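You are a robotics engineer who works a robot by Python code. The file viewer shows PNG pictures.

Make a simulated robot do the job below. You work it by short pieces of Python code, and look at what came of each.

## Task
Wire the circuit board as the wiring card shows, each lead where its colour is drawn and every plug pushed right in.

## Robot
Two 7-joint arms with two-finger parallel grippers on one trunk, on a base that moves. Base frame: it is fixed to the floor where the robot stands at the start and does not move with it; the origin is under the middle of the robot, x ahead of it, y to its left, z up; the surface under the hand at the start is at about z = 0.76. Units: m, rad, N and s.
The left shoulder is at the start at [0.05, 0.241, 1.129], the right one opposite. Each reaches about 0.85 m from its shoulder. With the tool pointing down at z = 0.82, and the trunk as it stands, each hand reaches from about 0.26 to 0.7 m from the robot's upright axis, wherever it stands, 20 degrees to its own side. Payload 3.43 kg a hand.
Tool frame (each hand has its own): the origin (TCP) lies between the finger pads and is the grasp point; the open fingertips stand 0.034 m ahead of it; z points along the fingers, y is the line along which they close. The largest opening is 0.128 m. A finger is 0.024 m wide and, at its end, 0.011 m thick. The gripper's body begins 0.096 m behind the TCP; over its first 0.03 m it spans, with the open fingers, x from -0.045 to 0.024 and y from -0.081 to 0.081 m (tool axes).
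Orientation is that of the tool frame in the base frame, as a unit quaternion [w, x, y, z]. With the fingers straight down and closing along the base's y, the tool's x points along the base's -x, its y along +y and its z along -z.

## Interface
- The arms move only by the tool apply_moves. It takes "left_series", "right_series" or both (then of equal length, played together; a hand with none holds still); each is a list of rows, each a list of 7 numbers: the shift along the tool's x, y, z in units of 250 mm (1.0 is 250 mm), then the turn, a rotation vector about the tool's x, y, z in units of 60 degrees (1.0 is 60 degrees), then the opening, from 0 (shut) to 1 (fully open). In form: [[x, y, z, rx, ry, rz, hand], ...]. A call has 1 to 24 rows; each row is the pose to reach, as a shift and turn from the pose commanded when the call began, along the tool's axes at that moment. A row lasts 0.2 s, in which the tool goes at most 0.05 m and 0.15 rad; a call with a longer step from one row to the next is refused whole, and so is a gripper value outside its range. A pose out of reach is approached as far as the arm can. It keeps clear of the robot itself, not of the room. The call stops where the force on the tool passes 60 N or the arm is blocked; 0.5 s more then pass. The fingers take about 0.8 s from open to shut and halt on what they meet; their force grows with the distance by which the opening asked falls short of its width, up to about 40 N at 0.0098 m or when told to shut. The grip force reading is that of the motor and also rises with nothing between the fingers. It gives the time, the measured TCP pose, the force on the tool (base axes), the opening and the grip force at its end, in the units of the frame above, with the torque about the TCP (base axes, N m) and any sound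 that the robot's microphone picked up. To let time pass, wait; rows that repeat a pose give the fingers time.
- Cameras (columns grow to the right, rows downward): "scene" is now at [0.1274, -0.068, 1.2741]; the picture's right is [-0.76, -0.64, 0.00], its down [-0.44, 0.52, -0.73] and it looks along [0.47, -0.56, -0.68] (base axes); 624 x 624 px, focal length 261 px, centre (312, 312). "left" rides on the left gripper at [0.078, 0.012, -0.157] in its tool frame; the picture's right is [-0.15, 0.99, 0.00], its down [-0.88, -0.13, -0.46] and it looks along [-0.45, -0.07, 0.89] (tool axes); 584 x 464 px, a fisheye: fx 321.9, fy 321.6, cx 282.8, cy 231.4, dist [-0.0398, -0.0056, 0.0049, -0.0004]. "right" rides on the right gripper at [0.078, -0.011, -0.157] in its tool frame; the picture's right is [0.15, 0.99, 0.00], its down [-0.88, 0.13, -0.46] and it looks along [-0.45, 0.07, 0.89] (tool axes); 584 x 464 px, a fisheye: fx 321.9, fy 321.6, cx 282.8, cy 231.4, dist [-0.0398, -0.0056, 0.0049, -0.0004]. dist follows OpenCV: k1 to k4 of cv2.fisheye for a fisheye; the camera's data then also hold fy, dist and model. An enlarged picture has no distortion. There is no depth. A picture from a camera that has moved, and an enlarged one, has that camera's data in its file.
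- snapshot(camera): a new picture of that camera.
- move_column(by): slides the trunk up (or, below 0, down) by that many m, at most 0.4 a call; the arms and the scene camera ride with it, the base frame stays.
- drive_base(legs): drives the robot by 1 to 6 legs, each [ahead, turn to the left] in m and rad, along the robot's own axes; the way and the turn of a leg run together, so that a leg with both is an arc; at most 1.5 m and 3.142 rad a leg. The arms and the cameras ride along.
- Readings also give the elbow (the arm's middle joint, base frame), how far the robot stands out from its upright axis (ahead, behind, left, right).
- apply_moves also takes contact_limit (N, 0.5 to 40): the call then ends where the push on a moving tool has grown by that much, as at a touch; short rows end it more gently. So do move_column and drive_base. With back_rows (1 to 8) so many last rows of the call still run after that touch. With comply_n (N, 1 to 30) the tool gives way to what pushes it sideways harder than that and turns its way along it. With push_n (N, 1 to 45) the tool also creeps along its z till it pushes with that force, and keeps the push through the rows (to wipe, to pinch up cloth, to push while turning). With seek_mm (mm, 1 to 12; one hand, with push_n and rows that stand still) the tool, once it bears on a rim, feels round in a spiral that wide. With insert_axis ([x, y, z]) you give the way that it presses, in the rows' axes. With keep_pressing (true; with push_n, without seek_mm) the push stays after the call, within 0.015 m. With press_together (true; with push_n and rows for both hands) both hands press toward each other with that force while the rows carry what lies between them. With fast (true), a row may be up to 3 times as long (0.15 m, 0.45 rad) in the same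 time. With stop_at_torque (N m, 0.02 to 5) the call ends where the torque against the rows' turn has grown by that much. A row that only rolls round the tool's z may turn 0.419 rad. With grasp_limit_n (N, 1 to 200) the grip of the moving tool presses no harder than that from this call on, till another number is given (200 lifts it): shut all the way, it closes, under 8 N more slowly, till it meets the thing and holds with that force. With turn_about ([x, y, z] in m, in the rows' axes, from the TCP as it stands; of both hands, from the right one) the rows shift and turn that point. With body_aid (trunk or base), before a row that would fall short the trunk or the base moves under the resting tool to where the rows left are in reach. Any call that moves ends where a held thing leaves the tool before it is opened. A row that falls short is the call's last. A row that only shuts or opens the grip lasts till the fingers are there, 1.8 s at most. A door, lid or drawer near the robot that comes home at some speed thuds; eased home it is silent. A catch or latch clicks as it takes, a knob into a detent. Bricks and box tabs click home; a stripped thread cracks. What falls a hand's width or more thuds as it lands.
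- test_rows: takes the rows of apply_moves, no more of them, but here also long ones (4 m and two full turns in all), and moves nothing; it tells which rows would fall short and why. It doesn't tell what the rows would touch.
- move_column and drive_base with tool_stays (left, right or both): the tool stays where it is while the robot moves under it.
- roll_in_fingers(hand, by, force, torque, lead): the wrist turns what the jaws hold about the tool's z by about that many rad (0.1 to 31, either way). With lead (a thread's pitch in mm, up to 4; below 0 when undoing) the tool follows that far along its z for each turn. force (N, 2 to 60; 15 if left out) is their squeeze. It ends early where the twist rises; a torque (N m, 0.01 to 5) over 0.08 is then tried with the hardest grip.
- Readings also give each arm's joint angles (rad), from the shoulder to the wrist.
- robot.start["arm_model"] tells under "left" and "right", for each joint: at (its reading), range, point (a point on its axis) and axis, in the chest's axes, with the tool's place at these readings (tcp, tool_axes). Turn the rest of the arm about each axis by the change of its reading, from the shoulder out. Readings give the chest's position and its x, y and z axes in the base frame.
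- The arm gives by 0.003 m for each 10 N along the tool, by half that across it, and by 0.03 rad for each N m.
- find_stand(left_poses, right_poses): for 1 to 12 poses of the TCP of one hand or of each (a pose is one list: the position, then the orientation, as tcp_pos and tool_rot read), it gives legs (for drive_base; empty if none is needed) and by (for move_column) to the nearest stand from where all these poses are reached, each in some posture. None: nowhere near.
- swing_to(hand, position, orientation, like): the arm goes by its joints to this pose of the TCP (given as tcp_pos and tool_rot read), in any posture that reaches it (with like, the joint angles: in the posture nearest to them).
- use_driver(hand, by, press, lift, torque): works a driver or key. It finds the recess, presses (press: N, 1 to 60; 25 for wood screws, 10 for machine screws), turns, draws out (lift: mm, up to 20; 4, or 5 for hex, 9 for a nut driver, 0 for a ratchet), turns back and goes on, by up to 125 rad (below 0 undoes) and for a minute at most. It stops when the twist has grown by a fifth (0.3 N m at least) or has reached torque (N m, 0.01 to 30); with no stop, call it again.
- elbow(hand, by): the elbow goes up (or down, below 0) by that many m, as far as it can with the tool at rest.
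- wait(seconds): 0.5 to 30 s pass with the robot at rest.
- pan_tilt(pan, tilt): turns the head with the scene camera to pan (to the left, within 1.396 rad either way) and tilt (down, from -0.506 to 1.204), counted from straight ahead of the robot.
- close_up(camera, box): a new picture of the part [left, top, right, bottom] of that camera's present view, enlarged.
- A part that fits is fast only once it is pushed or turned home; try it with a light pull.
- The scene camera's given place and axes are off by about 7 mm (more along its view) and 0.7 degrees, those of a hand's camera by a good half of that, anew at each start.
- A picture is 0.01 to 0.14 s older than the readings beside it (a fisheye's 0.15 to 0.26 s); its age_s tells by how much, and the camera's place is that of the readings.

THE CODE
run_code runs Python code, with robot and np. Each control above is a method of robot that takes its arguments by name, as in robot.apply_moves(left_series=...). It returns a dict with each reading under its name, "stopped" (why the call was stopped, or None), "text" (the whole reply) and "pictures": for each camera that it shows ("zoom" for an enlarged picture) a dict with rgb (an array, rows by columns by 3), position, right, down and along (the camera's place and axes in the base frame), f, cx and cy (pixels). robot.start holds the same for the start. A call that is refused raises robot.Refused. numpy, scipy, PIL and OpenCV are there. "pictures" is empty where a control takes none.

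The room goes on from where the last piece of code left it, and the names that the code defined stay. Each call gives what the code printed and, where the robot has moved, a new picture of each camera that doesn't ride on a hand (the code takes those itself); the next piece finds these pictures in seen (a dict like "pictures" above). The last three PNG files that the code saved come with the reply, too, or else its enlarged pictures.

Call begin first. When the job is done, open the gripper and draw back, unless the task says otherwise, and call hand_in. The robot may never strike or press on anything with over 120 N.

Request:
begin()

```text
The code runs in /workdir/runs/start0.
time: 0.0
left_tcp_pos: [0.4398, -0.0275, 1.0899]
left_tool_rot: [-0.001, -0.001, 1.0, 0.0]
left_ft_force: [0.3, -1.0, 0.1]
left_moment: [0.05, -0.01, -0.02]
left_width: 0.1282
left_grasp_force: 0.2
left_joint angles: [1.963, 0.079, -1.464, 1.288, -1.225, 1.801, -1.869]
left_elbow: [0.334, 0.2481, 1.2483]
right_tcp_pos: [0.3428, -0.3745, 1.0673]
right_tool_rot: [0.0, 0.001, 1.0, 0.0]
right_ft_force: [-0.1, 0.4, 0.7]
right_moment: [-0.01, -0.03, 0.0]
right_width: 0.1279
right_grasp_force: 0.0
right_joint angles: [-0.136, 1.972, 0.492, 1.988, -1.065, 1.7, -2.562]
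right_elbow: [0.0855, -0.5217, 1.2563]
trunk travel left (down, up): [-0.3, 0.101]
robot x, y, heading: [-0.0002, -0.0005, 0.001]
stands out: [0.485, 0.28, 0.306, 0.595]
chest position: [0.0009, -0.0014, 1.1288]
chest axes: [[1.0, 0.0, 0.0], [0.0, 1.0, 0.0], [0.0, 0.0, 1.0]]
head pan, tilt: [-0.869, 0.747]
at 0 s; pictures: scene
```

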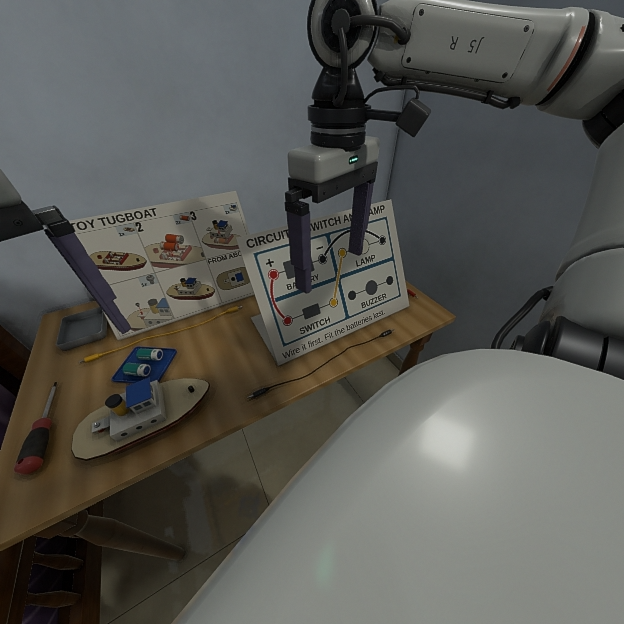

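```python
from PIL import Image
import cv2, json
def save(p,name):
    Image.fromarray(np.asarray(p['rgb']).astype(np.uint8)).save(name)
print({k:v for k,v in robot.start.items() if k not in ('pictures','text')})
for c in ['left','right']:
    r=robot.snapshot(camera=c)
    p=r['pictures'][c]
    print({k:v for k,v in p.items() if k!='rgb'})
    save(p,c+'.png')
r=robot.close_up(camera='scene',box=[230,190,430,390]); save(r['pictures']['zoom'],'z.png')
print(r['text'])
```

```text
{'stopped': None, 'time': 0.0, 'left_tcp_pos': [0.4398, -0.0275, 1.0899], 'left_tool_rot': [-0.001, -0.001, 1.0, 0.0], 'left_ft_force': [0.3, -1.0, 0.1], 'left_moment': [0.05, -0.01, -0.02], 'left_width': 0.1282, 'left_grasp_force': 0.2, 'left_joint angles': [1.963, 0.079, -1.464, 1.288, -1.225, 1.801, -1.869], 'left_elbow': [0.334, 0.2481, 1.2483], 'right_tcp_pos': [0.3428, -0.3745, 1.0673], 'right_tool_rot': [0.0, 0.001, 1.0, 0.0], 'right_ft_force': [-0.1, 0.4, 0.7], 'right_moment': [-0.01, -0.03, 0.0], 'right_width': 0.1279, 'right_grasp_force': 0.0, 'right_joint angles': [-0.136, 1.972, 0.492, 1.988, -1.065, 1.7, -2.562], 'right_elbow': [0.0855, -0.5217, 1.2563], 'trunk travel left (down, up)': [-0.3, 0.101], 'robot x, y, heading': [-0.0002, -0.0005, 0.001], 'stands out': [0.485, 0.28, 0.306, 0.595], 'chest position': [0.0009, -0.0014, 1.1288], 'chest axes': [[1.0, 0.0, 0.0], [0.0, 1.0, 0.0], [0.0, 0.0, 1.0]], 'head pan, tilt': [-0.869, 0.747], 'arm_model': {'left': {'at': [1.9628, 0.07767, -1.46433, 1.28788, -1.2247, 1.8017, -1.86855], 'range': [[-1.15192, 2.96706], [-0.40143, 2.56563], [-2.56563, 2.56563], [0.03491, 2.51327], [-2.86234, 2.86234], [-2.00713, 2.00713], [-3.00197, 3.00197]], 'point': [[0.05, 0.1767, 0.0], [0.05, 0.2411, 0.0], [0.1357, 0.2484, 0.0354], [0.3362, 0.2454, 0.1206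], [0.3813, 0.1631, 0.1492], [0.4398, -0.0267, 0.1959], [0.4398, -0.0267, 0.1409]], 'axis': [[0.0, -1.0, 0.0], [-0.3821, 0.0, 0.9241], [-0.9213, -0.0776, -0.3809], [0.3875, -0.1059, -0.9158], [-0.2868, 0.9302, -0.2289], [0.9556, 0.2946, -0.0001], [0.0, 0.0002, 1.0]], 'slides': [False, False, False, False, False, False, False], 'tcp': [0.4398, -0.0267, -0.0401], 'tool_axes': [[-1.0, -0.0013, 0.0], [-0.0013, 1.0, -0.0002], [0.0, -0.0002, -1.0]]}, 'right': {'at': [-0.13544, 1.97309, 0.49253, 1.98776, -1.06465, 1.69908, -2.56179], 'range': [[-1.15192, 2.96706], [-0.40143, 2.56563], [-2.56563, 2.56563], [0.03491, 2.51327], [-2.86234, 2.86234], [-2.00713, 2.00713], [-3.00197, 3.00197]], 'point': [[0.05, -0.1768, 0.0], [0.05, -0.2412, 0.0], [0.0549, -0.3267, 0.0361], [0.085, -0.5227, 0.1265], [0.1733, -0.486, 0.1484], [0.3427, -0.3755, 0.1746], [0.3427, -0.3755, 0.1196]], 'axis': [[0.0, -1.0, 0.0], [-0.9908, 0.0, 0.135], [0.0529, -0.9202, 0.3879], [-0.359, 0.345, 0.8672], [0.8306, 0.5419, 0.1283], [-0.5464, 0.8375, -0.0003], [0.0004, -0.0001, -1.0]], 'slides': [False, False, False, False, False, False, False], 'tcp': [0.3428, -0.3755, -0.0614], 'tool_axes': [[-1.0, 0.0017, -0.0004], [0.0017, 1.0, -0.0001], [0.0004, -0.0001, -1.0]]}}}
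{'position': array([ 0.3617, -0.015 ,  1.2449]), 'right': array([ 0.147 ,  0.9891, -0.002 ]), 'down': array([ 0.8807, -0.13  ,  0.4555]), 'along': array([ 0.4504, -0.0687, -0.8902]), 'f': 321.9, 'cx': 282.8, 'cy': 231.4, 'fy': 321.6, 'dist': array([-0.0398, -0.0056,  0.0049, -0.0004]), 'model': 'fisheye', 'age_s': 0.219}
{'position': array([ 0.2645, -0.3877,  1.2244]), 'right': array([-1.444e-01,  9.895e-01, -9.000e-04]), 'down': array([0.8805, 0.1289, 0.4564]), 'along': array([ 0.4517,  0.0651, -0.8898]), 'f': 321.9, 'cx': 282.8, 'cy': 231.4, 'fy': 321.6, 'dist': array([-0.0398, -0.0056,  0.0049, -0.0004]), 'model': 'fisheye', 'age_s': 0.205}
3.12 times; it has an f, cx and cy of its own
at 0 s; pictures: left.png, right.png, z.png
```

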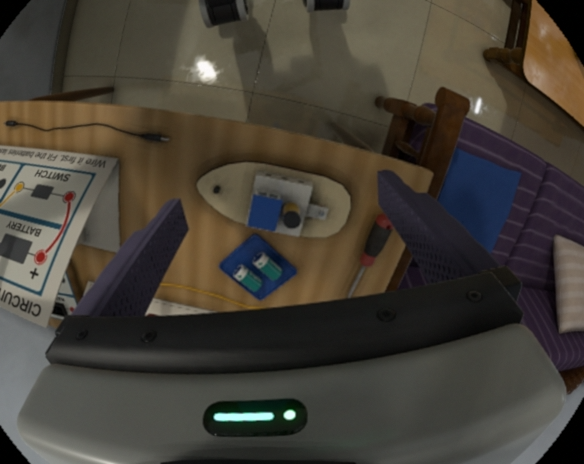

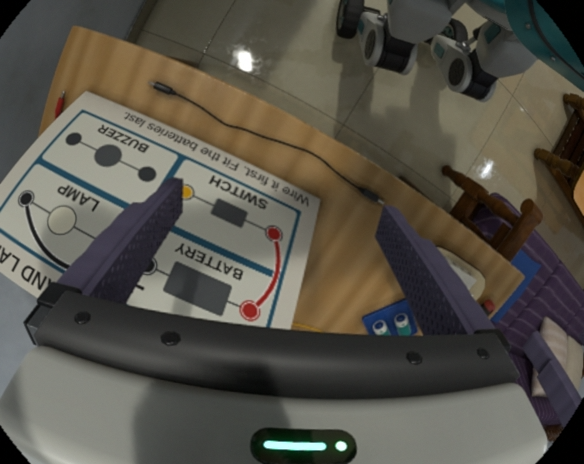

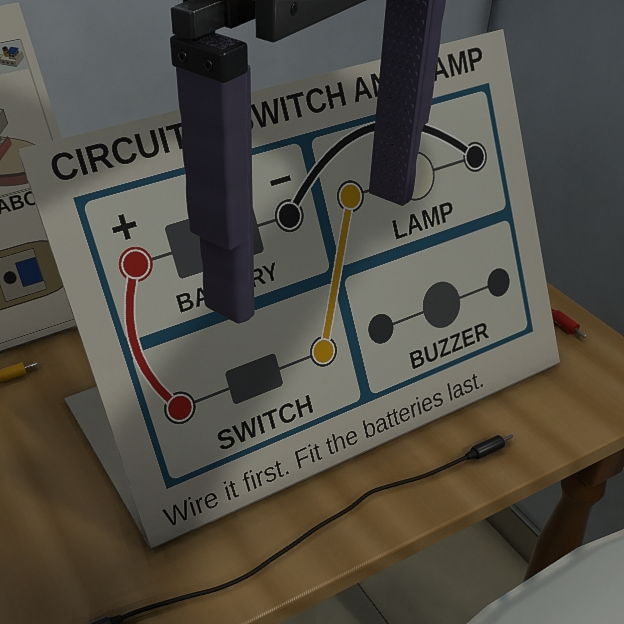

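```python
ims=[]
for pan,tilt in [(0,0.8),(0.9,0.6),(-1.39,0.7)]:
    r=robot.pan_tilt(pan=pan,tilt=tilt)
    r=robot.snapshot(camera='scene')
    p=r['pictures']['scene']; print({k:v for k,v in p.items() if k!='rgb'})
    save(p,f's{len(ims)}.png'); ims.append(p)
r=robot.pan_tilt(pan=-0.6,tilt=0.75)
```

```text
{'position': array([ 1.5630e-01, -1.0000e-04,  1.2694e+00]), 'right': array([-0.001, -1.   ,  0.   ]), 'down': array([-7.177e-01,  7.000e-04, -6.964e-01]), 'along': array([ 6.964e-01, -7.000e-04, -7.177e-01]), 'f': 260.7, 'cx': 312.0, 'cy': 312.0, 'age_s': 0.042}
{'position': array([0.129 , 0.0746, 1.2876]), 'right': array([ 0.7843, -0.6204,  0.    ]), 'down': array([-0.3508, -0.4435, -0.8248]), 'along': array([ 0.5117,  0.6469, -0.5654]), 'f': 260.7, 'cx': 312.0, 'cy': 312.0, 'age_s': 0.042}
{'position': array([ 0.0864, -0.0898,  1.2785]), 'right': array([-0.9837, -0.1798,  0.    ]), 'down': array([-0.1156,  0.6323, -0.766 ]), 'along': array([ 0.1377, -0.7536, -0.6428]), 'f': 260.7, 'cx': 312.0, 'cy': 312.0, 'age_s': 0.039}
at 7 s; pictures: scene, s0.png, s1.png, s2.png
```

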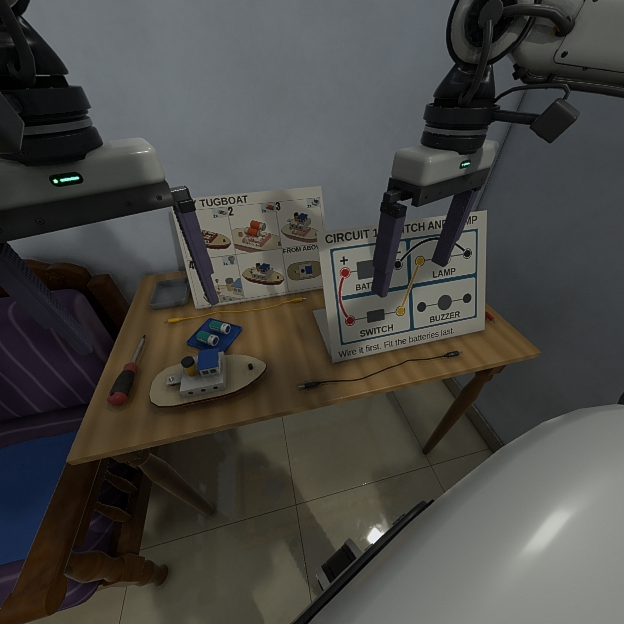

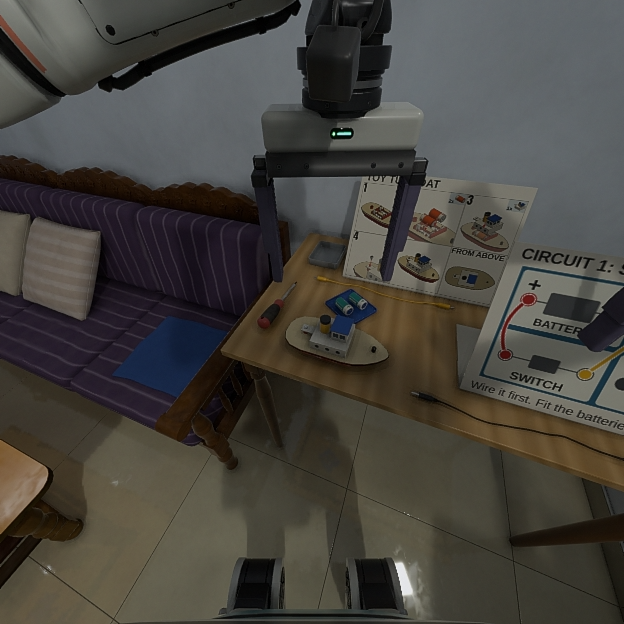

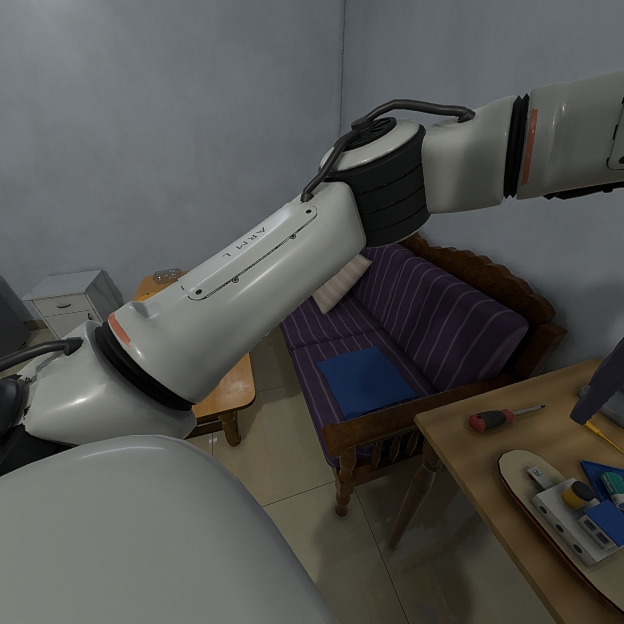

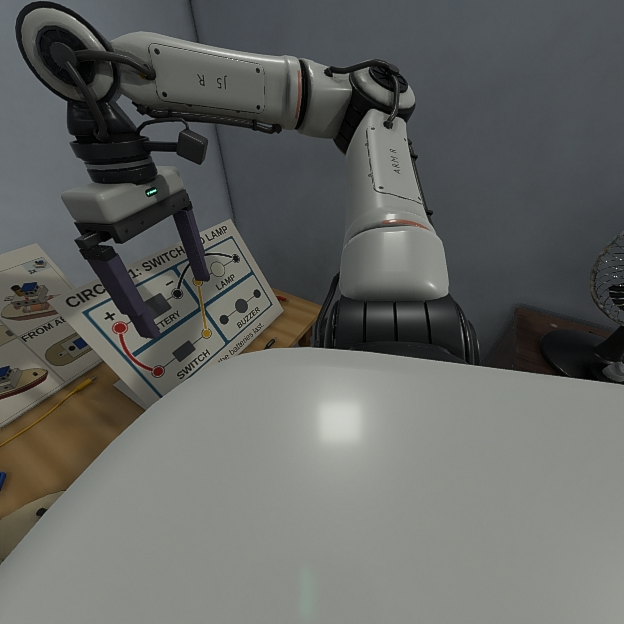

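```python
from scipy.spatial.transform import Rotation as Rot, Slerp
def q2R(q): return Rot.from_quat([q[1],q[2],q[3],q[0]]).as_matrix()
def R2q(R):
    x,y,z,w=Rot.from_matrix(R).as_quat(); return [float(w),float(x),float(y),float(z)]
def ray(p,u,v):
    if p.get('model')=='fisheye':
        K=np.array([[p['f'],0,p['cx']],[0,p['fy'],p['cy']],[0,0,1.]])
        xd=(u-p['cx'])/p['f']; yd=(v-p['cy'])/p['fy']; td=np.hypot(xd,yd); k=p['dist']; t=td
        for _ in range(20):
            t=td/(1+k[0]*t**2+k[1]*t**4+k[2]*t**6+k[3]*t**8)
        s=np.sin(t)/max(td,1e-9); d=np.array([xd*s,yd*s,np.cos(t)])
    else:
        d=np.array([(u-p['cx'])/p['f'],(v-p['cy'])/p['f'],1.])
    w=d[0]*np.array(p['right'])+d[1]*np.array(p['down'])+d[2]*np.array(p['along'])
    return w/np.linalg.norm(w)
def hit(p,u,v,z=0.76):
    d=ray(p,u,v); o=np.array(p['position']); return o+d*(z-o[2])/d[2]
def proj(p,X):
    d=np.array(X)-np.array(p['position']); x,y,z=d@np.array(p['right']),d@np.array(p['down']),d@np.array(p['along'])
    if p.get('model')=='fisheye':
        r=np.hypot(x,y); t=np.arctan2(r,z); k=p['dist']; td=t*(1+k[0]*t**2+k[1]*t**4+k[2]*t**6+k[3]*t**8)
        return np.array([p['cx']+p['f']*td*x/r,p['cy']+p['fy']*td*y/r])
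    return np.array([p['cx']+p['f']*x/z,p['cy']+p['f']*y/z])
def tri(obs):
    A=np.zeros((3,3));b=np.zeros(3)
    for p,u,v in obs:
        d=ray(p,u,v);M=np.eye(3)-np.outer(d,d);A+=M;b+=M@np.array(p['position'])
    X=np.linalg.solve(A,b)
    return X,[np.round(proj(p,X)-[u,v],1) for p,u,v in obs]
np.set_printoptions(precision=4,suppress=True)
P0=seen['scene']; P1=ims[0]; P2=ims[2]
for n,uv in dict(cardBL=(332,362),cardBR=(485,329),tableFL=(67,461),tableFR=(541,353),tableBL=(140,276),blk1=(308,386),blk2=(452,354),y1=(173,321),y2=(298,299),red=(490,317),stand=(313,311)).items():
    print(n,hit(P0,*uv))
print('card TL',tri([(P0,324,233),(P1,520,245),(P2,62,297)]))
print('card BL',tri([(P0,332,362),(P1,460,388)]))
print('card TR',tri([(P0,486,211),(P2,231,218)]))
print('tab FL',tri([(P0,67,461),(P1,221,351)]))
```

```text
cardBL [ 0.4267 -0.3017  0.76  ]
cardBR [ 0.2796 -0.7095  0.76  ]
tableFL [0.5232 0.2224 0.76  ]
tableFR [ 0.1565 -0.7453  0.76  ]
tableBL [1.0767 0.0199 0.76  ]
blk1 [ 0.4053 -0.2182  0.76  ]
blk2 [ 0.2789 -0.5607  0.76  ]
y1 [ 0.7873 -0.0204  0.76  ]
y2 [ 0.6714 -0.3589  0.76  ]
red [ 0.2974 -0.7662  0.76  ]
stand [ 0.601  -0.3661  0.76  ]
card TL (array([ 0.5336, -0.3441,  1.035 ]), [array([-0.6, -0.1]), array([-0.3,  1.8]), array([-0.8, -1.5])])
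card BL (array([ 0.3737, -0.2543,  0.8571]), [array([-0.1, -0.2]), array([-0. ,  0.3])])
card TR (array([ 0.3938, -0.6759,  1.0483]), [array([-0.2,  0.9]), array([-0.3, -0.8])])
tab FL (array([0.478 , 0.1901, 0.8209]), [array([-0. ,  0.1]), array([ 0., -0.])])
at 7 s; pictures: none, as the robot has not moved
```

```python
def snap(c):
    return robot.snapshot(camera=c)['pictures'][c]
L0=snap('left');R0=snap('right')
print('card BL',tri([(P0,332,362),(P1,460,388),(L0,118,158),(R0,320,198)]))
print('card BR',tri([(P0,485,329),(R0,87,91)]))
print('tab FR',tri([(P0,541,353),(R0,73,26)]))
print('tab FL',tri([(P0,67,461),(P1,221,351),(L0,432,170)]))
print('card TL',tri([(P0,324,233),(P1,520,245),(P2,62,297),(L0,47,326)]))
print('blk',tri([(P0,299,387),(L0,168,139),(R0,384,204)]))
def state():
    r=robot.wait(seconds=0.5); return r
S=state(); print(S['text'])
```

```text
card BL (array([ 0.4268, -0.3062,  0.7644]), [array([ 1.6, -2. ]), array([-3.3, -1.5]), array([0.2, 0.1]), array([ 0.4, -3.5])])
card BR (array([ 0.2866, -0.7103,  0.7566]), [array([-2.9, -0.8]), array([-1.1, -3.6])])
tab FR (array([ 0.1623, -0.7763,  0.7331]), [array([-3.1, -0.3]), array([-1.2, -2.6])])
tab FL (array([0.5329, 0.2242, 0.7457]), [array([ 3.8, -1.5]), array([-0.8, -0.3]), array([ 1.7, -0.4])])
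card TL (array([ 0.572 , -0.3712,  1.013 ]), [array([-1.3, -0.5]), array([-4. ,  0.9]), array([ 2.4, -2.8]), array([-1.4, -1.6])])
blk (array([ 0.4181, -0.2026,  0.7656]), [array([-0.1, -3.1]), array([2.2, 0.4]), array([ 0.5, -4.3])])
time: 7.8
left_tcp_pos: [0.4398, -0.0275, 1.0899]
left_tool_rot: [-0.001, -0.001, 1.0, 0.0]
left_ft_force: [0.0, 0.2, 0.0]
left_mean force: [-0.09, 0.02, 0.16]
left_moment: [-0.02, 0.01, 0.0]
left_width: 0.1282
left_grasp_force: 0.2
left_joint angles: [1.963, 0.079, -1.464, 1.288, -1.225, 1.801, -1.869]
left_elbow: [0.334, 0.2481, 1.2483]
right_tcp_pos: [0.3428, -0.3745, 1.0673]
right_tool_rot: [0.0, 0.001, 1.0, 0.0]
right_ft_force: [-1.1, -0.5, 0.2]
right_mean force: [0.4, -0.12, 0.15]
right_moment: [0.01, -0.02, 0.01]
right_width: 0.1279
right_grasp_force: 0.0
right_joint angles: [-0.136, 1.972, 0.492, 1.988, -1.065, 1.7, -2.562]
right_elbow: [0.0855, -0.5217, 1.2563]
trunk travel left (down, up): [-0.3, 0.101]
robot x, y, heading: [-0.0002, -0.0005, 0.001]
stands out: [0.485, 0.28, 0.306, 0.595]
chest position: [0.0009, -0.0014, 1.1287]
chest axes: [[1.0, 0.0, 0.0], [0.0, 1.0, 0.0], [0.0, 0.0, 1.0]]
head pan, tilt: [-0.599, 0.75]
at 8 s; pictures: scene
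```

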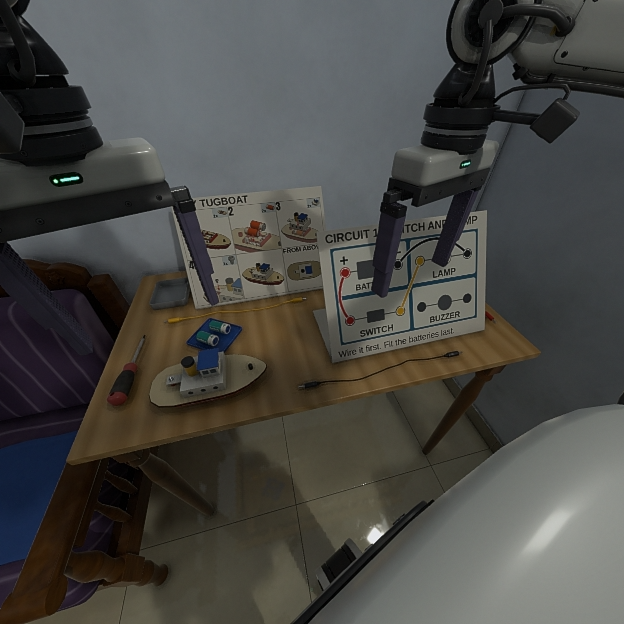

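```python
def upd(r):
    global S
    S=r
    if r.get('stopped'): print('STOPPED:',r['stopped'])
    return r
def pose(h): return np.array(S[h+'_tcp_pos']),q2R(S[h+'_tool_rot'])
OPEN={'left':1.0,'right':1.0}
def mkrows(h,pos=None,R=None,op=None,step=0.04,rstep=0.12,n=None,hold=0):
    p0,R0=pose(h)
    pos=p0 if pos is None else np.array(pos,float); R=R0 if R is None else R
    op=OPEN[h] if op is None else op
    d=R0.T@(pos-p0); rv=Rot.from_matrix(R0.T@R).as_rotvec()
    if n is None: n=max(1,int(np.ceil(np.linalg.norm(d)/step)),int(np.ceil(np.linalg.norm(rv)/rstep)))
    rows=[list(map(float,np.r_[d*(i/n)/0.25,rv*(i/n)/(np.pi/3),op])) for i in range(1,n+1)]
    return rows+[rows[-1]]*hold
def brief(h):
    print(h,'pos',np.array(S[h+'_tcp_pos']),'q',S[h+'_tool_rot'],'F',S[h+'_ft_force'],'w',S[h+'_width'],'g',S[h+'_grasp_force'],'t',S['time'])
def go(h,pos=None,R=None,op=None,step=0.04,rstep=0.12,hold=0,quiet=False,**kw):
    p0,R0=pose(h)
    pos=p0 if pos is None else np.array(pos,float); R=R0 if R is None else R
    if op is not None: OPEN[h]=op
    for it in range(4):
        rows=mkrows(h,pos,R,None,step,rstep,hold=hold)
        more=len(rows)>24
        r=upd(robot.apply_moves(**{h+'_series':rows[:24]},**kw))
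        if r.get('stopped') or not more: break
    if not quiet:
        brief(h)
        e=np.linalg.norm(pose(h)[0]-pos)
        if e>0.004: print('  off by',round(e,4)); print(r['text'][-400:])
    return r
def test(h,pos,R):
    rows=mkrows(h,pos,R,n=6)
    r=robot.test_rows(**{h+'_series':rows}); print(r['text'])
def Rdown(yaw):  # yaw 0: tool x along -x base
    return Rot.from_euler('z',yaw).as_matrix()@np.diag([-1.,1,-1])
upd(robot.move_column(by=0.09)); brief('left');brief('right')
test('right',[0.58,-0.55,1.17],Rdown(np.radians(-20)))
```

```text
left pos [ 0.4401 -0.025   1.177 ] q [-0.001, -0.001, 1.0, 0.0] F [1.1, -1.0, -0.5] w 0.1282 g 0.1 t 9.4
right pos [ 0.3433 -0.375   1.1563] q [0.0, 0.001, 1.0, 0.0] F [0.0, -0.1, 0.4] w 0.1279 g 0.1 t 9.4
right hand would fall short: row 6 (row 6: joint 1, 7 at its end (1 is at the shoulder); short by 0.051 m and 0.052 rad; no clear posture reaches the last pose from here; it does with the base 0.1 m ahead and 0.0 to the left; it does with the tool turned by [-0.175, -0.489, 0.0] rad about the base axes; with body_aid the robot looks for a place from which the rows are in reach)
at 9 s; pictures: scene
```

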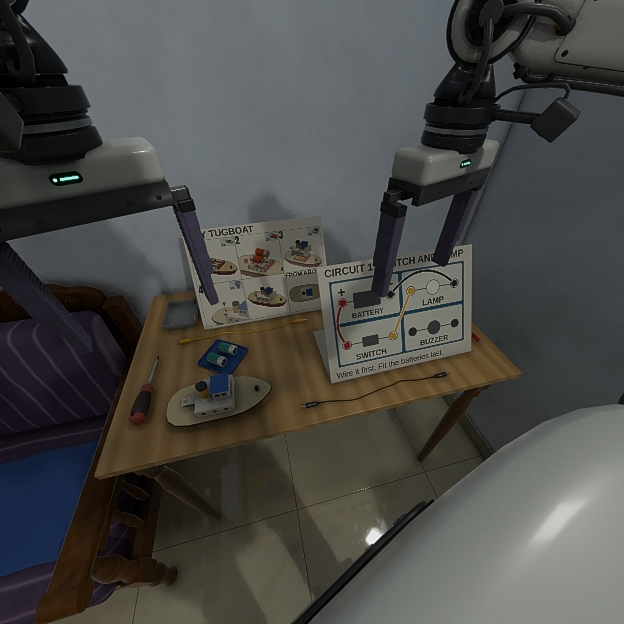

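```python
def Rt(yaw,tilt=0):  # tilt>0: fingers point forward (along yaw)
    return Rot.from_euler('z',np.radians(yaw)).as_matrix()@Rot.from_euler('y',-np.radians(tilt)).as_matrix()@np.diag([-1.,1,-1])
print(Rt(-20,20)[:,2])
test('right',[0.56,-0.55,1.15],Rt(-20,20))
go('right',[0.56,-0.55,1.15],Rt(-20,20))
R1=snap('right');save(R1,'r.png')
```

```text
[ 0.3214 -0.117  -0.9397]
every row is in reach
right pos [ 0.56   -0.5502  1.1515] q [0.17, 0.169, 0.971, -0.027] F [-0.6, 0.3, -0.3] w 0.1279 g 0.3 t 11.3
at 11 s; pictures: scene, r.png
```

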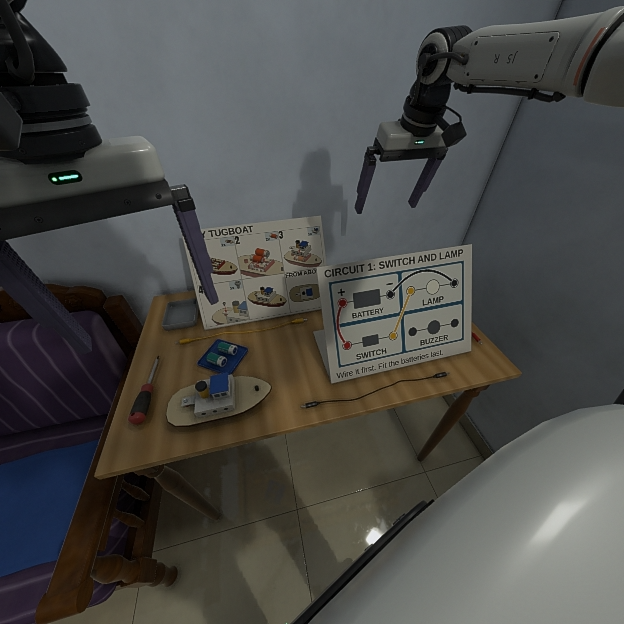

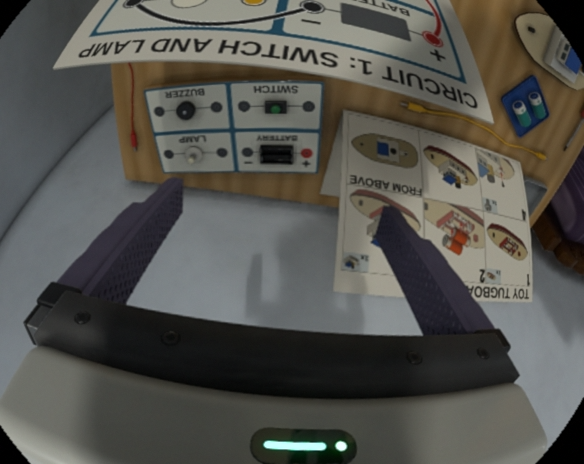

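```python
def zoom(c,box,name='z.png',rot=False):
    p=robot.close_up(camera=c,box=[int(b) for b in box])['pictures']['zoom']; save(p,name); return p
Z1=zoom('right',[110,40,350,220],'z1.png')
Z2=zoom('scene',[310,225,490,405],'z2.png')
P3=seen['scene']
print(Z1['rgb'].shape)
for n,uv in dict(bFR=(145,86),bFL=(324,81),bBL=(317,172),bBR=(164,172)).items(): print(n,hit(R1,*uv,0.775))
for n,uv in dict(tabBR=(126,179),tabB=(320,204),red1=(134,140),red=(131,65),tug=(322,193),tugF=(343,110),y2=(411,106),y1=(538,156)).items(): print(n,hit(R1,*uv,0.76))
print('TL',tri([(P3,323,266),(R1,493,122),(L0,47,326)]))
print('TR',tri([(P3,471,245),(R1,54,68),(P0,486,211)]))
```

```text
(584, 584, 3)
bFR [ 0.552  -0.8112  0.775 ]
bFL [ 0.618  -0.5129  0.775 ]
bBL [ 0.7992 -0.5515  0.775 ]
bBR [ 0.7391 -0.8533  0.775 ]
tabBR [ 0.743  -0.9658  0.76  ]
tabB [ 0.8948 -0.5576  0.76  ]
red1 [ 0.6564 -0.8947  0.76  ]
red [ 0.5063 -0.8303  0.76  ]
tug [ 0.8651 -0.5496  0.76  ]
tugF [ 0.6826 -0.4879  0.76  ]
y2 [ 0.686 -0.364  0.76 ]
y1 [ 0.8128 -0.0286  0.76  ]
TL (array([ 0.5688, -0.3624,  1.0234]), [array([-3.5, -1. ]), array([-4.7, -8.2]), array([-2.3,  1.7])])
TR (array([ 0.4327, -0.7683,  1.0138]), [array([-0.9, -0.6]), array([-3.4, -1.3]), array([-1.2,  1.1])])
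at 11 s; pictures: z1.png, z2.png
```

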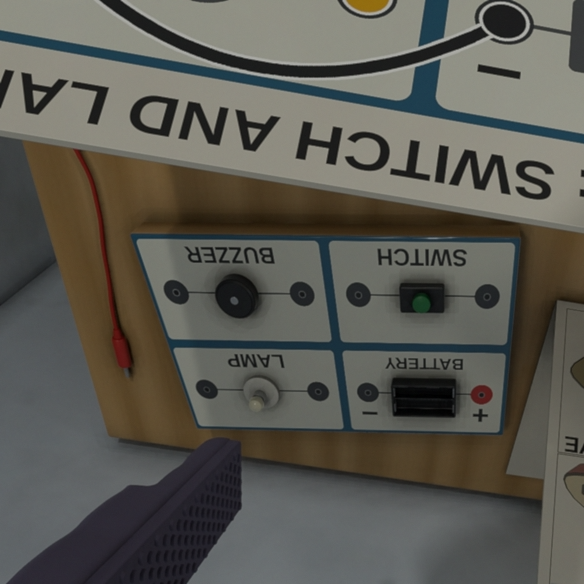

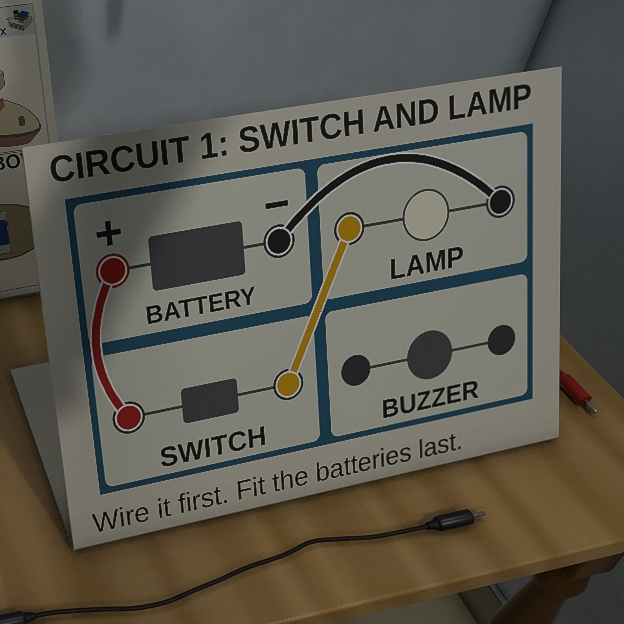

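```python
O=np.array([0.157,-0.745,0]); ang=np.arctan2(0.2224+0.7453,0.5232-0.1565)-np.pi/2
U=np.array([np.cos(ang),np.sin(ang),0]);V=np.array([-np.sin(ang),np.cos(ang),0]); print(np.degrees(ang))
def T(X): X=np.array(X)-O; return np.array([X@U,X@V,X[2]])
def W(u,v,z): return O+u*U+v*V+np.array([0,0,z])
for n,uv in dict(base1=(497,447),base2=(468,410),legFR=(426,452),legFL=(213,513),wheel=(352,541)).items(): print(n,T(hit(P0,*uv,0)))
for n,uv in dict(bp=(482,394),bm=(367,392),sl=(487,296),sr=(358,294),ll=(318,391),lr=(206,388)).items(): print(n,T(hit(Z1,*uv,0.778)))
print('robot',T([0,0,0]))
robot.pan_tilt(pan=0,tilt=1.2); A=snap('scene'); save(A,'a.png')
robot.pan_tilt(pan=-1.39,tilt=0.3); B=snap('scene'); save(B,'b.png')
upd(robot.pan_tilt(pan=-0.6,tilt=0.75))
```

```text
-20.753689829066335
base1 [-0.0167 -0.2905  0.    ]
base2 [ 0.1696 -0.2783  0.    ]
legFR [0.0409 0.0393 0.    ]
legFL [0.0373 0.973  0.    ]
wheel [-0.1691  0.4715  0.    ]
bp [0.4916 0.3811 0.778 ]
bm [0.5096 0.2732 0.778 ]
sl [0.399  0.3654 0.778 ]
sr [0.4163 0.2588 0.778 ]
ll [0.5172 0.2267 0.778 ]
lr [0.5338 0.1196 0.778 ]
robot [-0.4108  0.641   0.    ]
at 16 s; pictures: scene, a.png, b.png
```

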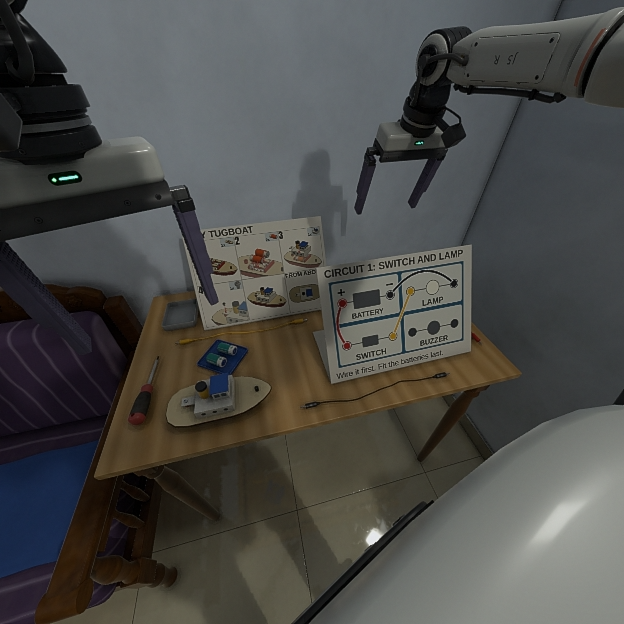

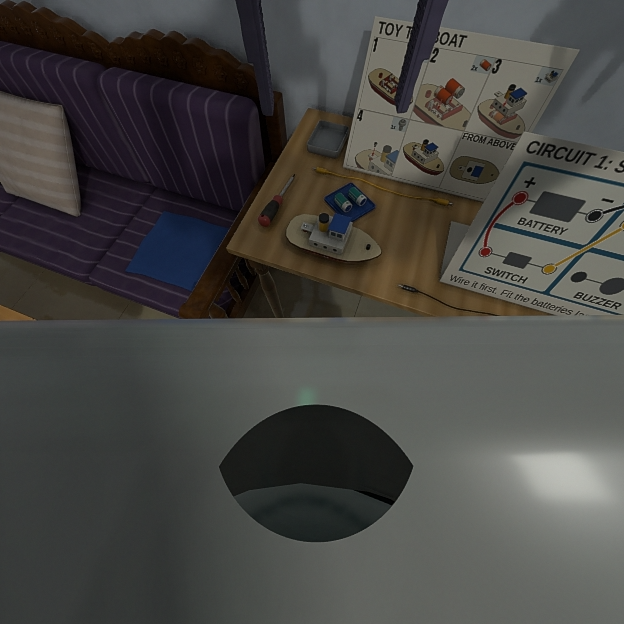

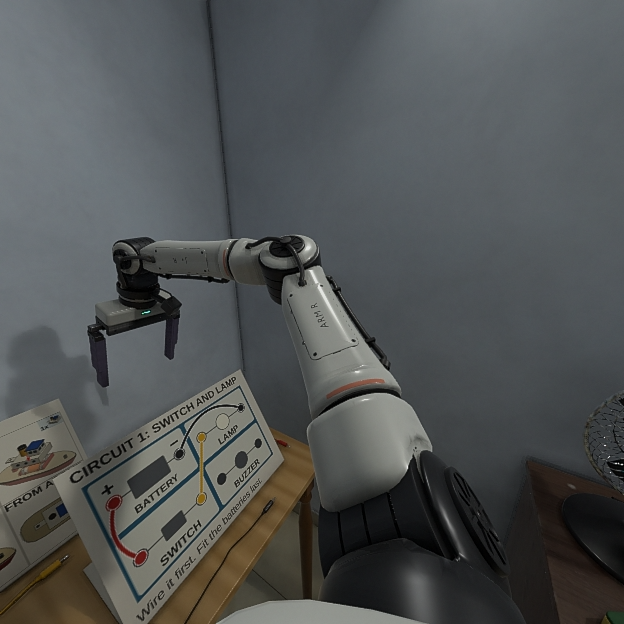

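```python
YAW=np.degrees(ang)
go('right',[0.36,-0.33,1.12],Rt(YAW,0))
go('right',[0.42,-0.22,0.90],Rt(YAW,0))
R2=snap('right');save(R2,'r.png')
uv=proj(R2,[0.41,-0.215,0.765]);print(uv)
Z3=zoom('right',[uv[0]-60,uv[1]-60,uv[0]+60,uv[1]+60],'z.png')
```

```text
right pos [ 0.3617 -0.3285  1.1186] q [0.0, 0.183, 0.983, -0.006] F [-0.2, 0.0, 0.0] w 0.1279 g 0.0 t 18.2
right pos [ 0.4181 -0.2202  0.9011] q [-0.002, 0.178, 0.984, 0.005] F [-0.3, 0.0, -0.1] w 0.1279 g 0.0 t 20.0
[284.6246 154.721 ]
at 20 s; pictures: scene, r.png, z.png
```

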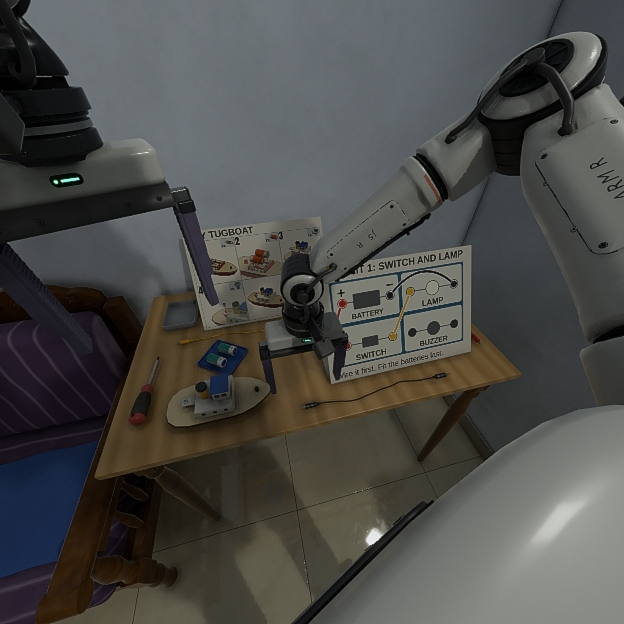

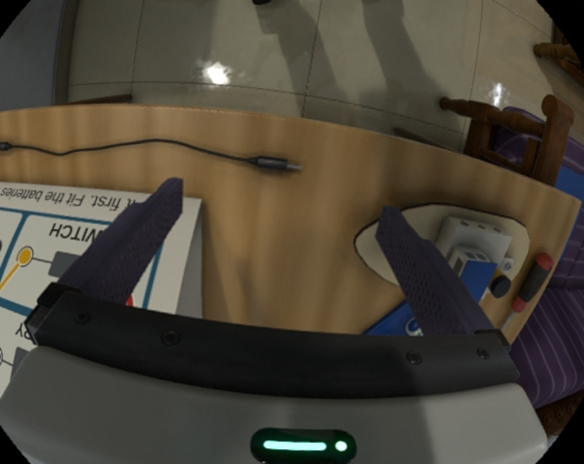

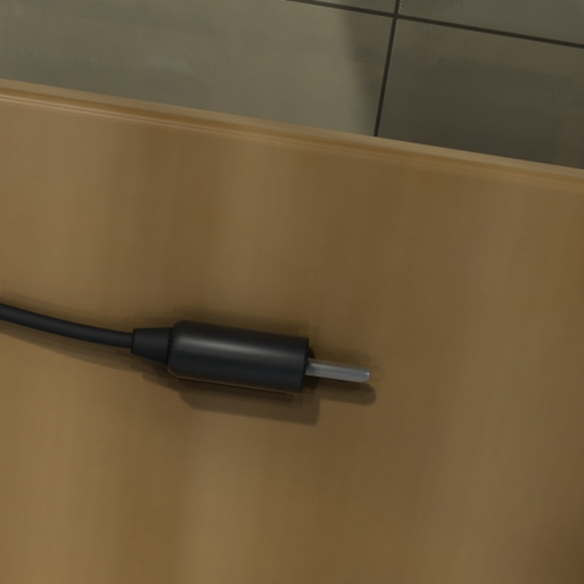

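```python
pts=dict(tip=(370,377),sh=(305,367),rear=(171,349),relief=(132,341),top=(240,329),bot=(236,384),pinT=(335,362),pinB=(333,380))
X={k:hit(Z3,*v,0.766) for k,v in pts.items()}
for k in X: print(k,X[k],T(X[k]))
d=lambda a,b: round(1000*np.linalg.norm(X[a]-X[b]),1)
print('pin',d('tip','sh'),'body',d('sh','rear'),'relief',d('rear','relief'),'dia',d('top','bot'),'pin dia',d('pinT','pinB'))
print('other end',T(hit(R2,2,147,0.766)), T(hit(P3,447,375,0.766)))
print('cardBL',T(hit(R2,202,199,0.762)))
print('edge',T(hit(R2,290,116,0.76)),T(hit(R2,100,105,0.76)),T(hit(R2,500,167,0.76)))
save(robot.close_up(camera='right',box=[130,170,250,330])['pictures']['zoom'],'z.png')
save(robot.close_up(camera='left',box=[0,120,200,340])['pictures']['zoom'],'z2.png')
save(snap('left'),'l.png')
```

```text
tip [ 0.4258 -0.2021  0.766 ] [0.059 0.603 0.766]
sh [ 0.4208 -0.215   0.766 ] [0.0589 0.5891 0.766 ]
rear [ 0.4111 -0.2416  0.766 ] [0.0593 0.5608 0.766 ]
relief [ 0.4078 -0.2491  0.766 ] [0.0588 0.5526 0.766 ]
top [ 0.4101 -0.2266  0.766 ] [0.053  0.5745 0.766 ]
bot [ 0.4213 -0.23    0.766 ] [0.0646 0.5752 0.766 ]
pinT [ 0.4211 -0.2087  0.766 ] [0.0569 0.5951 0.766 ]
pinB [ 0.4248 -0.2098  0.766 ] [0.0608 0.5953 0.766 ]
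pin 13.9 body 28.2 relief 8.2 dia 11.7 pin dia 3.9
other end [0.0604 0.2231 0.766 ] [0.0395 0.2026 0.766 ]
cardBL [0.1053 0.5098 0.762 ]
edge [0.012  0.5847 0.76  ] [0.0144 0.389  0.76  ] [0.0111 0.833  0.76  ]
at 20 s; pictures: z.png, z2.png, l.png
```

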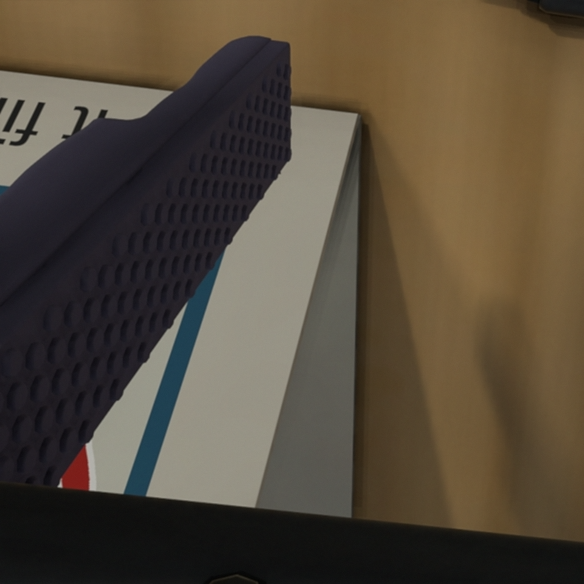

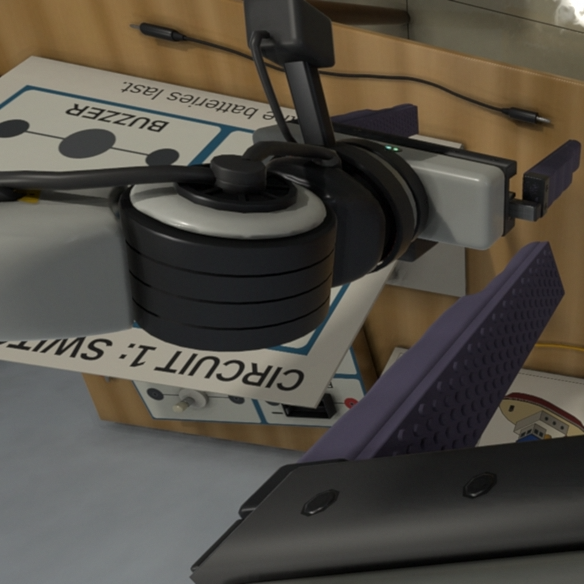

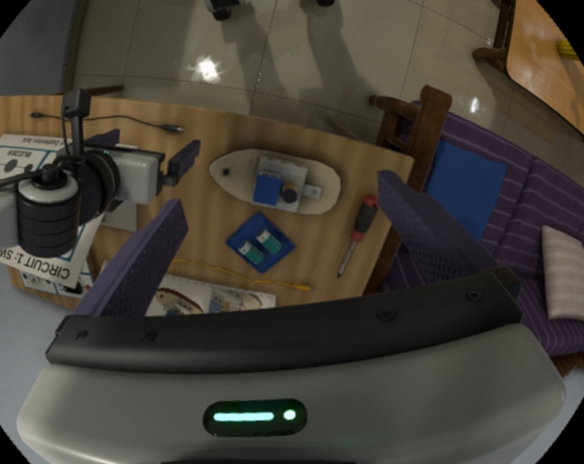

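```python
go('right',[0.36,-0.33,1.10],Rt(YAW,0))
test('left',[0.40,0.10,1.0],Rt(0,-50))
go('left',[0.40,0.10,1.0],Rt(0,-50))
L1=snap('left');save(L1,'l.png'); print({k:v for k,v in L1.items() if k!='rgb'})
```

```text
right pos [ 0.3574 -0.3284  1.0986] q [0.002, 0.18, 0.984, 0.001] F [-0.2, 0.0, -0.5] w 0.1279 g 0.1 t 21.7
every row is in reach
left pos [0.4023 0.0995 1.0013] q [-0.424, 0.001, 0.906, 0.001] F [0.0, -0.2, -0.1] w 0.1282 g 0.0 t 23.7
{'position': array([0.4728, 0.1107, 1.1618]), 'right': array([ 0.0955,  0.989 , -0.1131]), 'down': array([ 0.914 , -0.1321, -0.3838]), 'along': array([-0.3945, -0.0667, -0.9164]), 'f': 321.9, 'cx': 282.8, 'cy': 231.4, 'fy': 321.6, 'dist': array([-0.0398, -0.0056,  0.0049, -0.0004]), 'model': 'fisheye', 'age_s': 0.219}
at 24 s; pictures: scene, l.png
```

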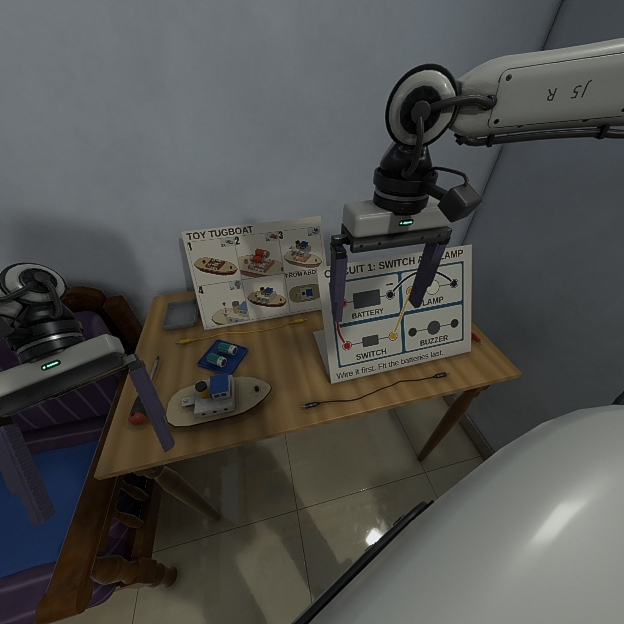

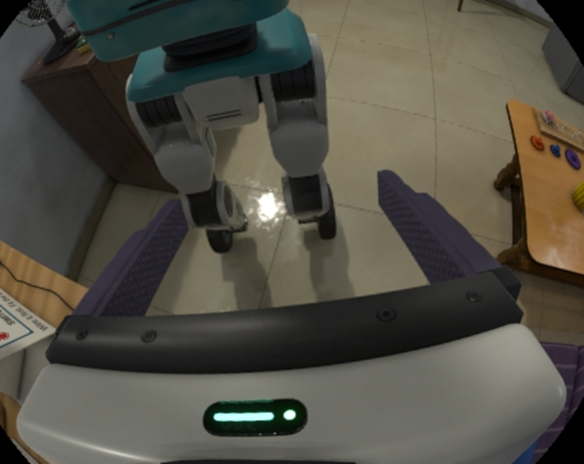

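```python
go('left',[0.36,0.25,0.95],Rot.from_euler('z',np.radians(25)).as_matrix()@Rt(0,-65))
L2=snap('left');save(L2,'l.png')
im=Image.fromarray(L1['rgb']).resize((1168,928));im.save('l1.png')
im=Image.fromarray(L2['rgb']).resize((1168,928));im.save('l.png')
print(S['text'])
```

```text
left pos [0.3612 0.2491 0.9467] q [-0.521, -0.185, 0.825, -0.118] F [0.1, -0.6, 0.9] w 0.1282 g 0.1 t 25.2
time: 25.2
left_tcp_pos: [0.3612, 0.2491, 0.9467]
left_tool_rot: [-0.521, -0.185, 0.825, -0.118]
left_ft_force: [0.1, -0.6, 0.9]
left_moment: [0.02, -0.03, -0.02]
left_width: 0.1282
left_grasp_force: 0.1
left_joint angles: [1.419, 0.703, -1.913, 1.103, -0.667, 1.939, -2.339]
left_elbow: [0.2945, 0.4253, 1.1757]
right_tcp_pos: [0.3576, -0.3278, 1.0975]
right_tool_rot: [0.0, 0.18, 0.984, 0.0]
right_ft_force: [0.3, 0.4, 0.7]
right_moment: [-0.02, -0.01, 0.04]
right_width: 0.1279
right_grasp_force: 0.1
right_joint angles: [-0.358, 2.056, 0.539, 2.096, -1.112, 1.459, -2.066]
right_elbow: [0.1211, -0.5121, 1.3575]
left joints allow a turn about the tool's z of: [0.698, -5.585]
trunk travel left (down, up): [-0.39, 0.011]
robot x, y, heading: [-0.0002, -0.0005, 0.001]
stands out: [0.601, 0.28, 0.494, 0.584]
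chest position: [-0.0001, 0.0003, 1.2211]
chest axes: [[1.0, 0.0, -0.0002], [0.0, 1.0, 0.0001], [0.0002, -0.0001, 1.0]]
head pan, tilt: [-0.599, 0.749]
at 25 s; pictures: scene, l1.png, l.png
```

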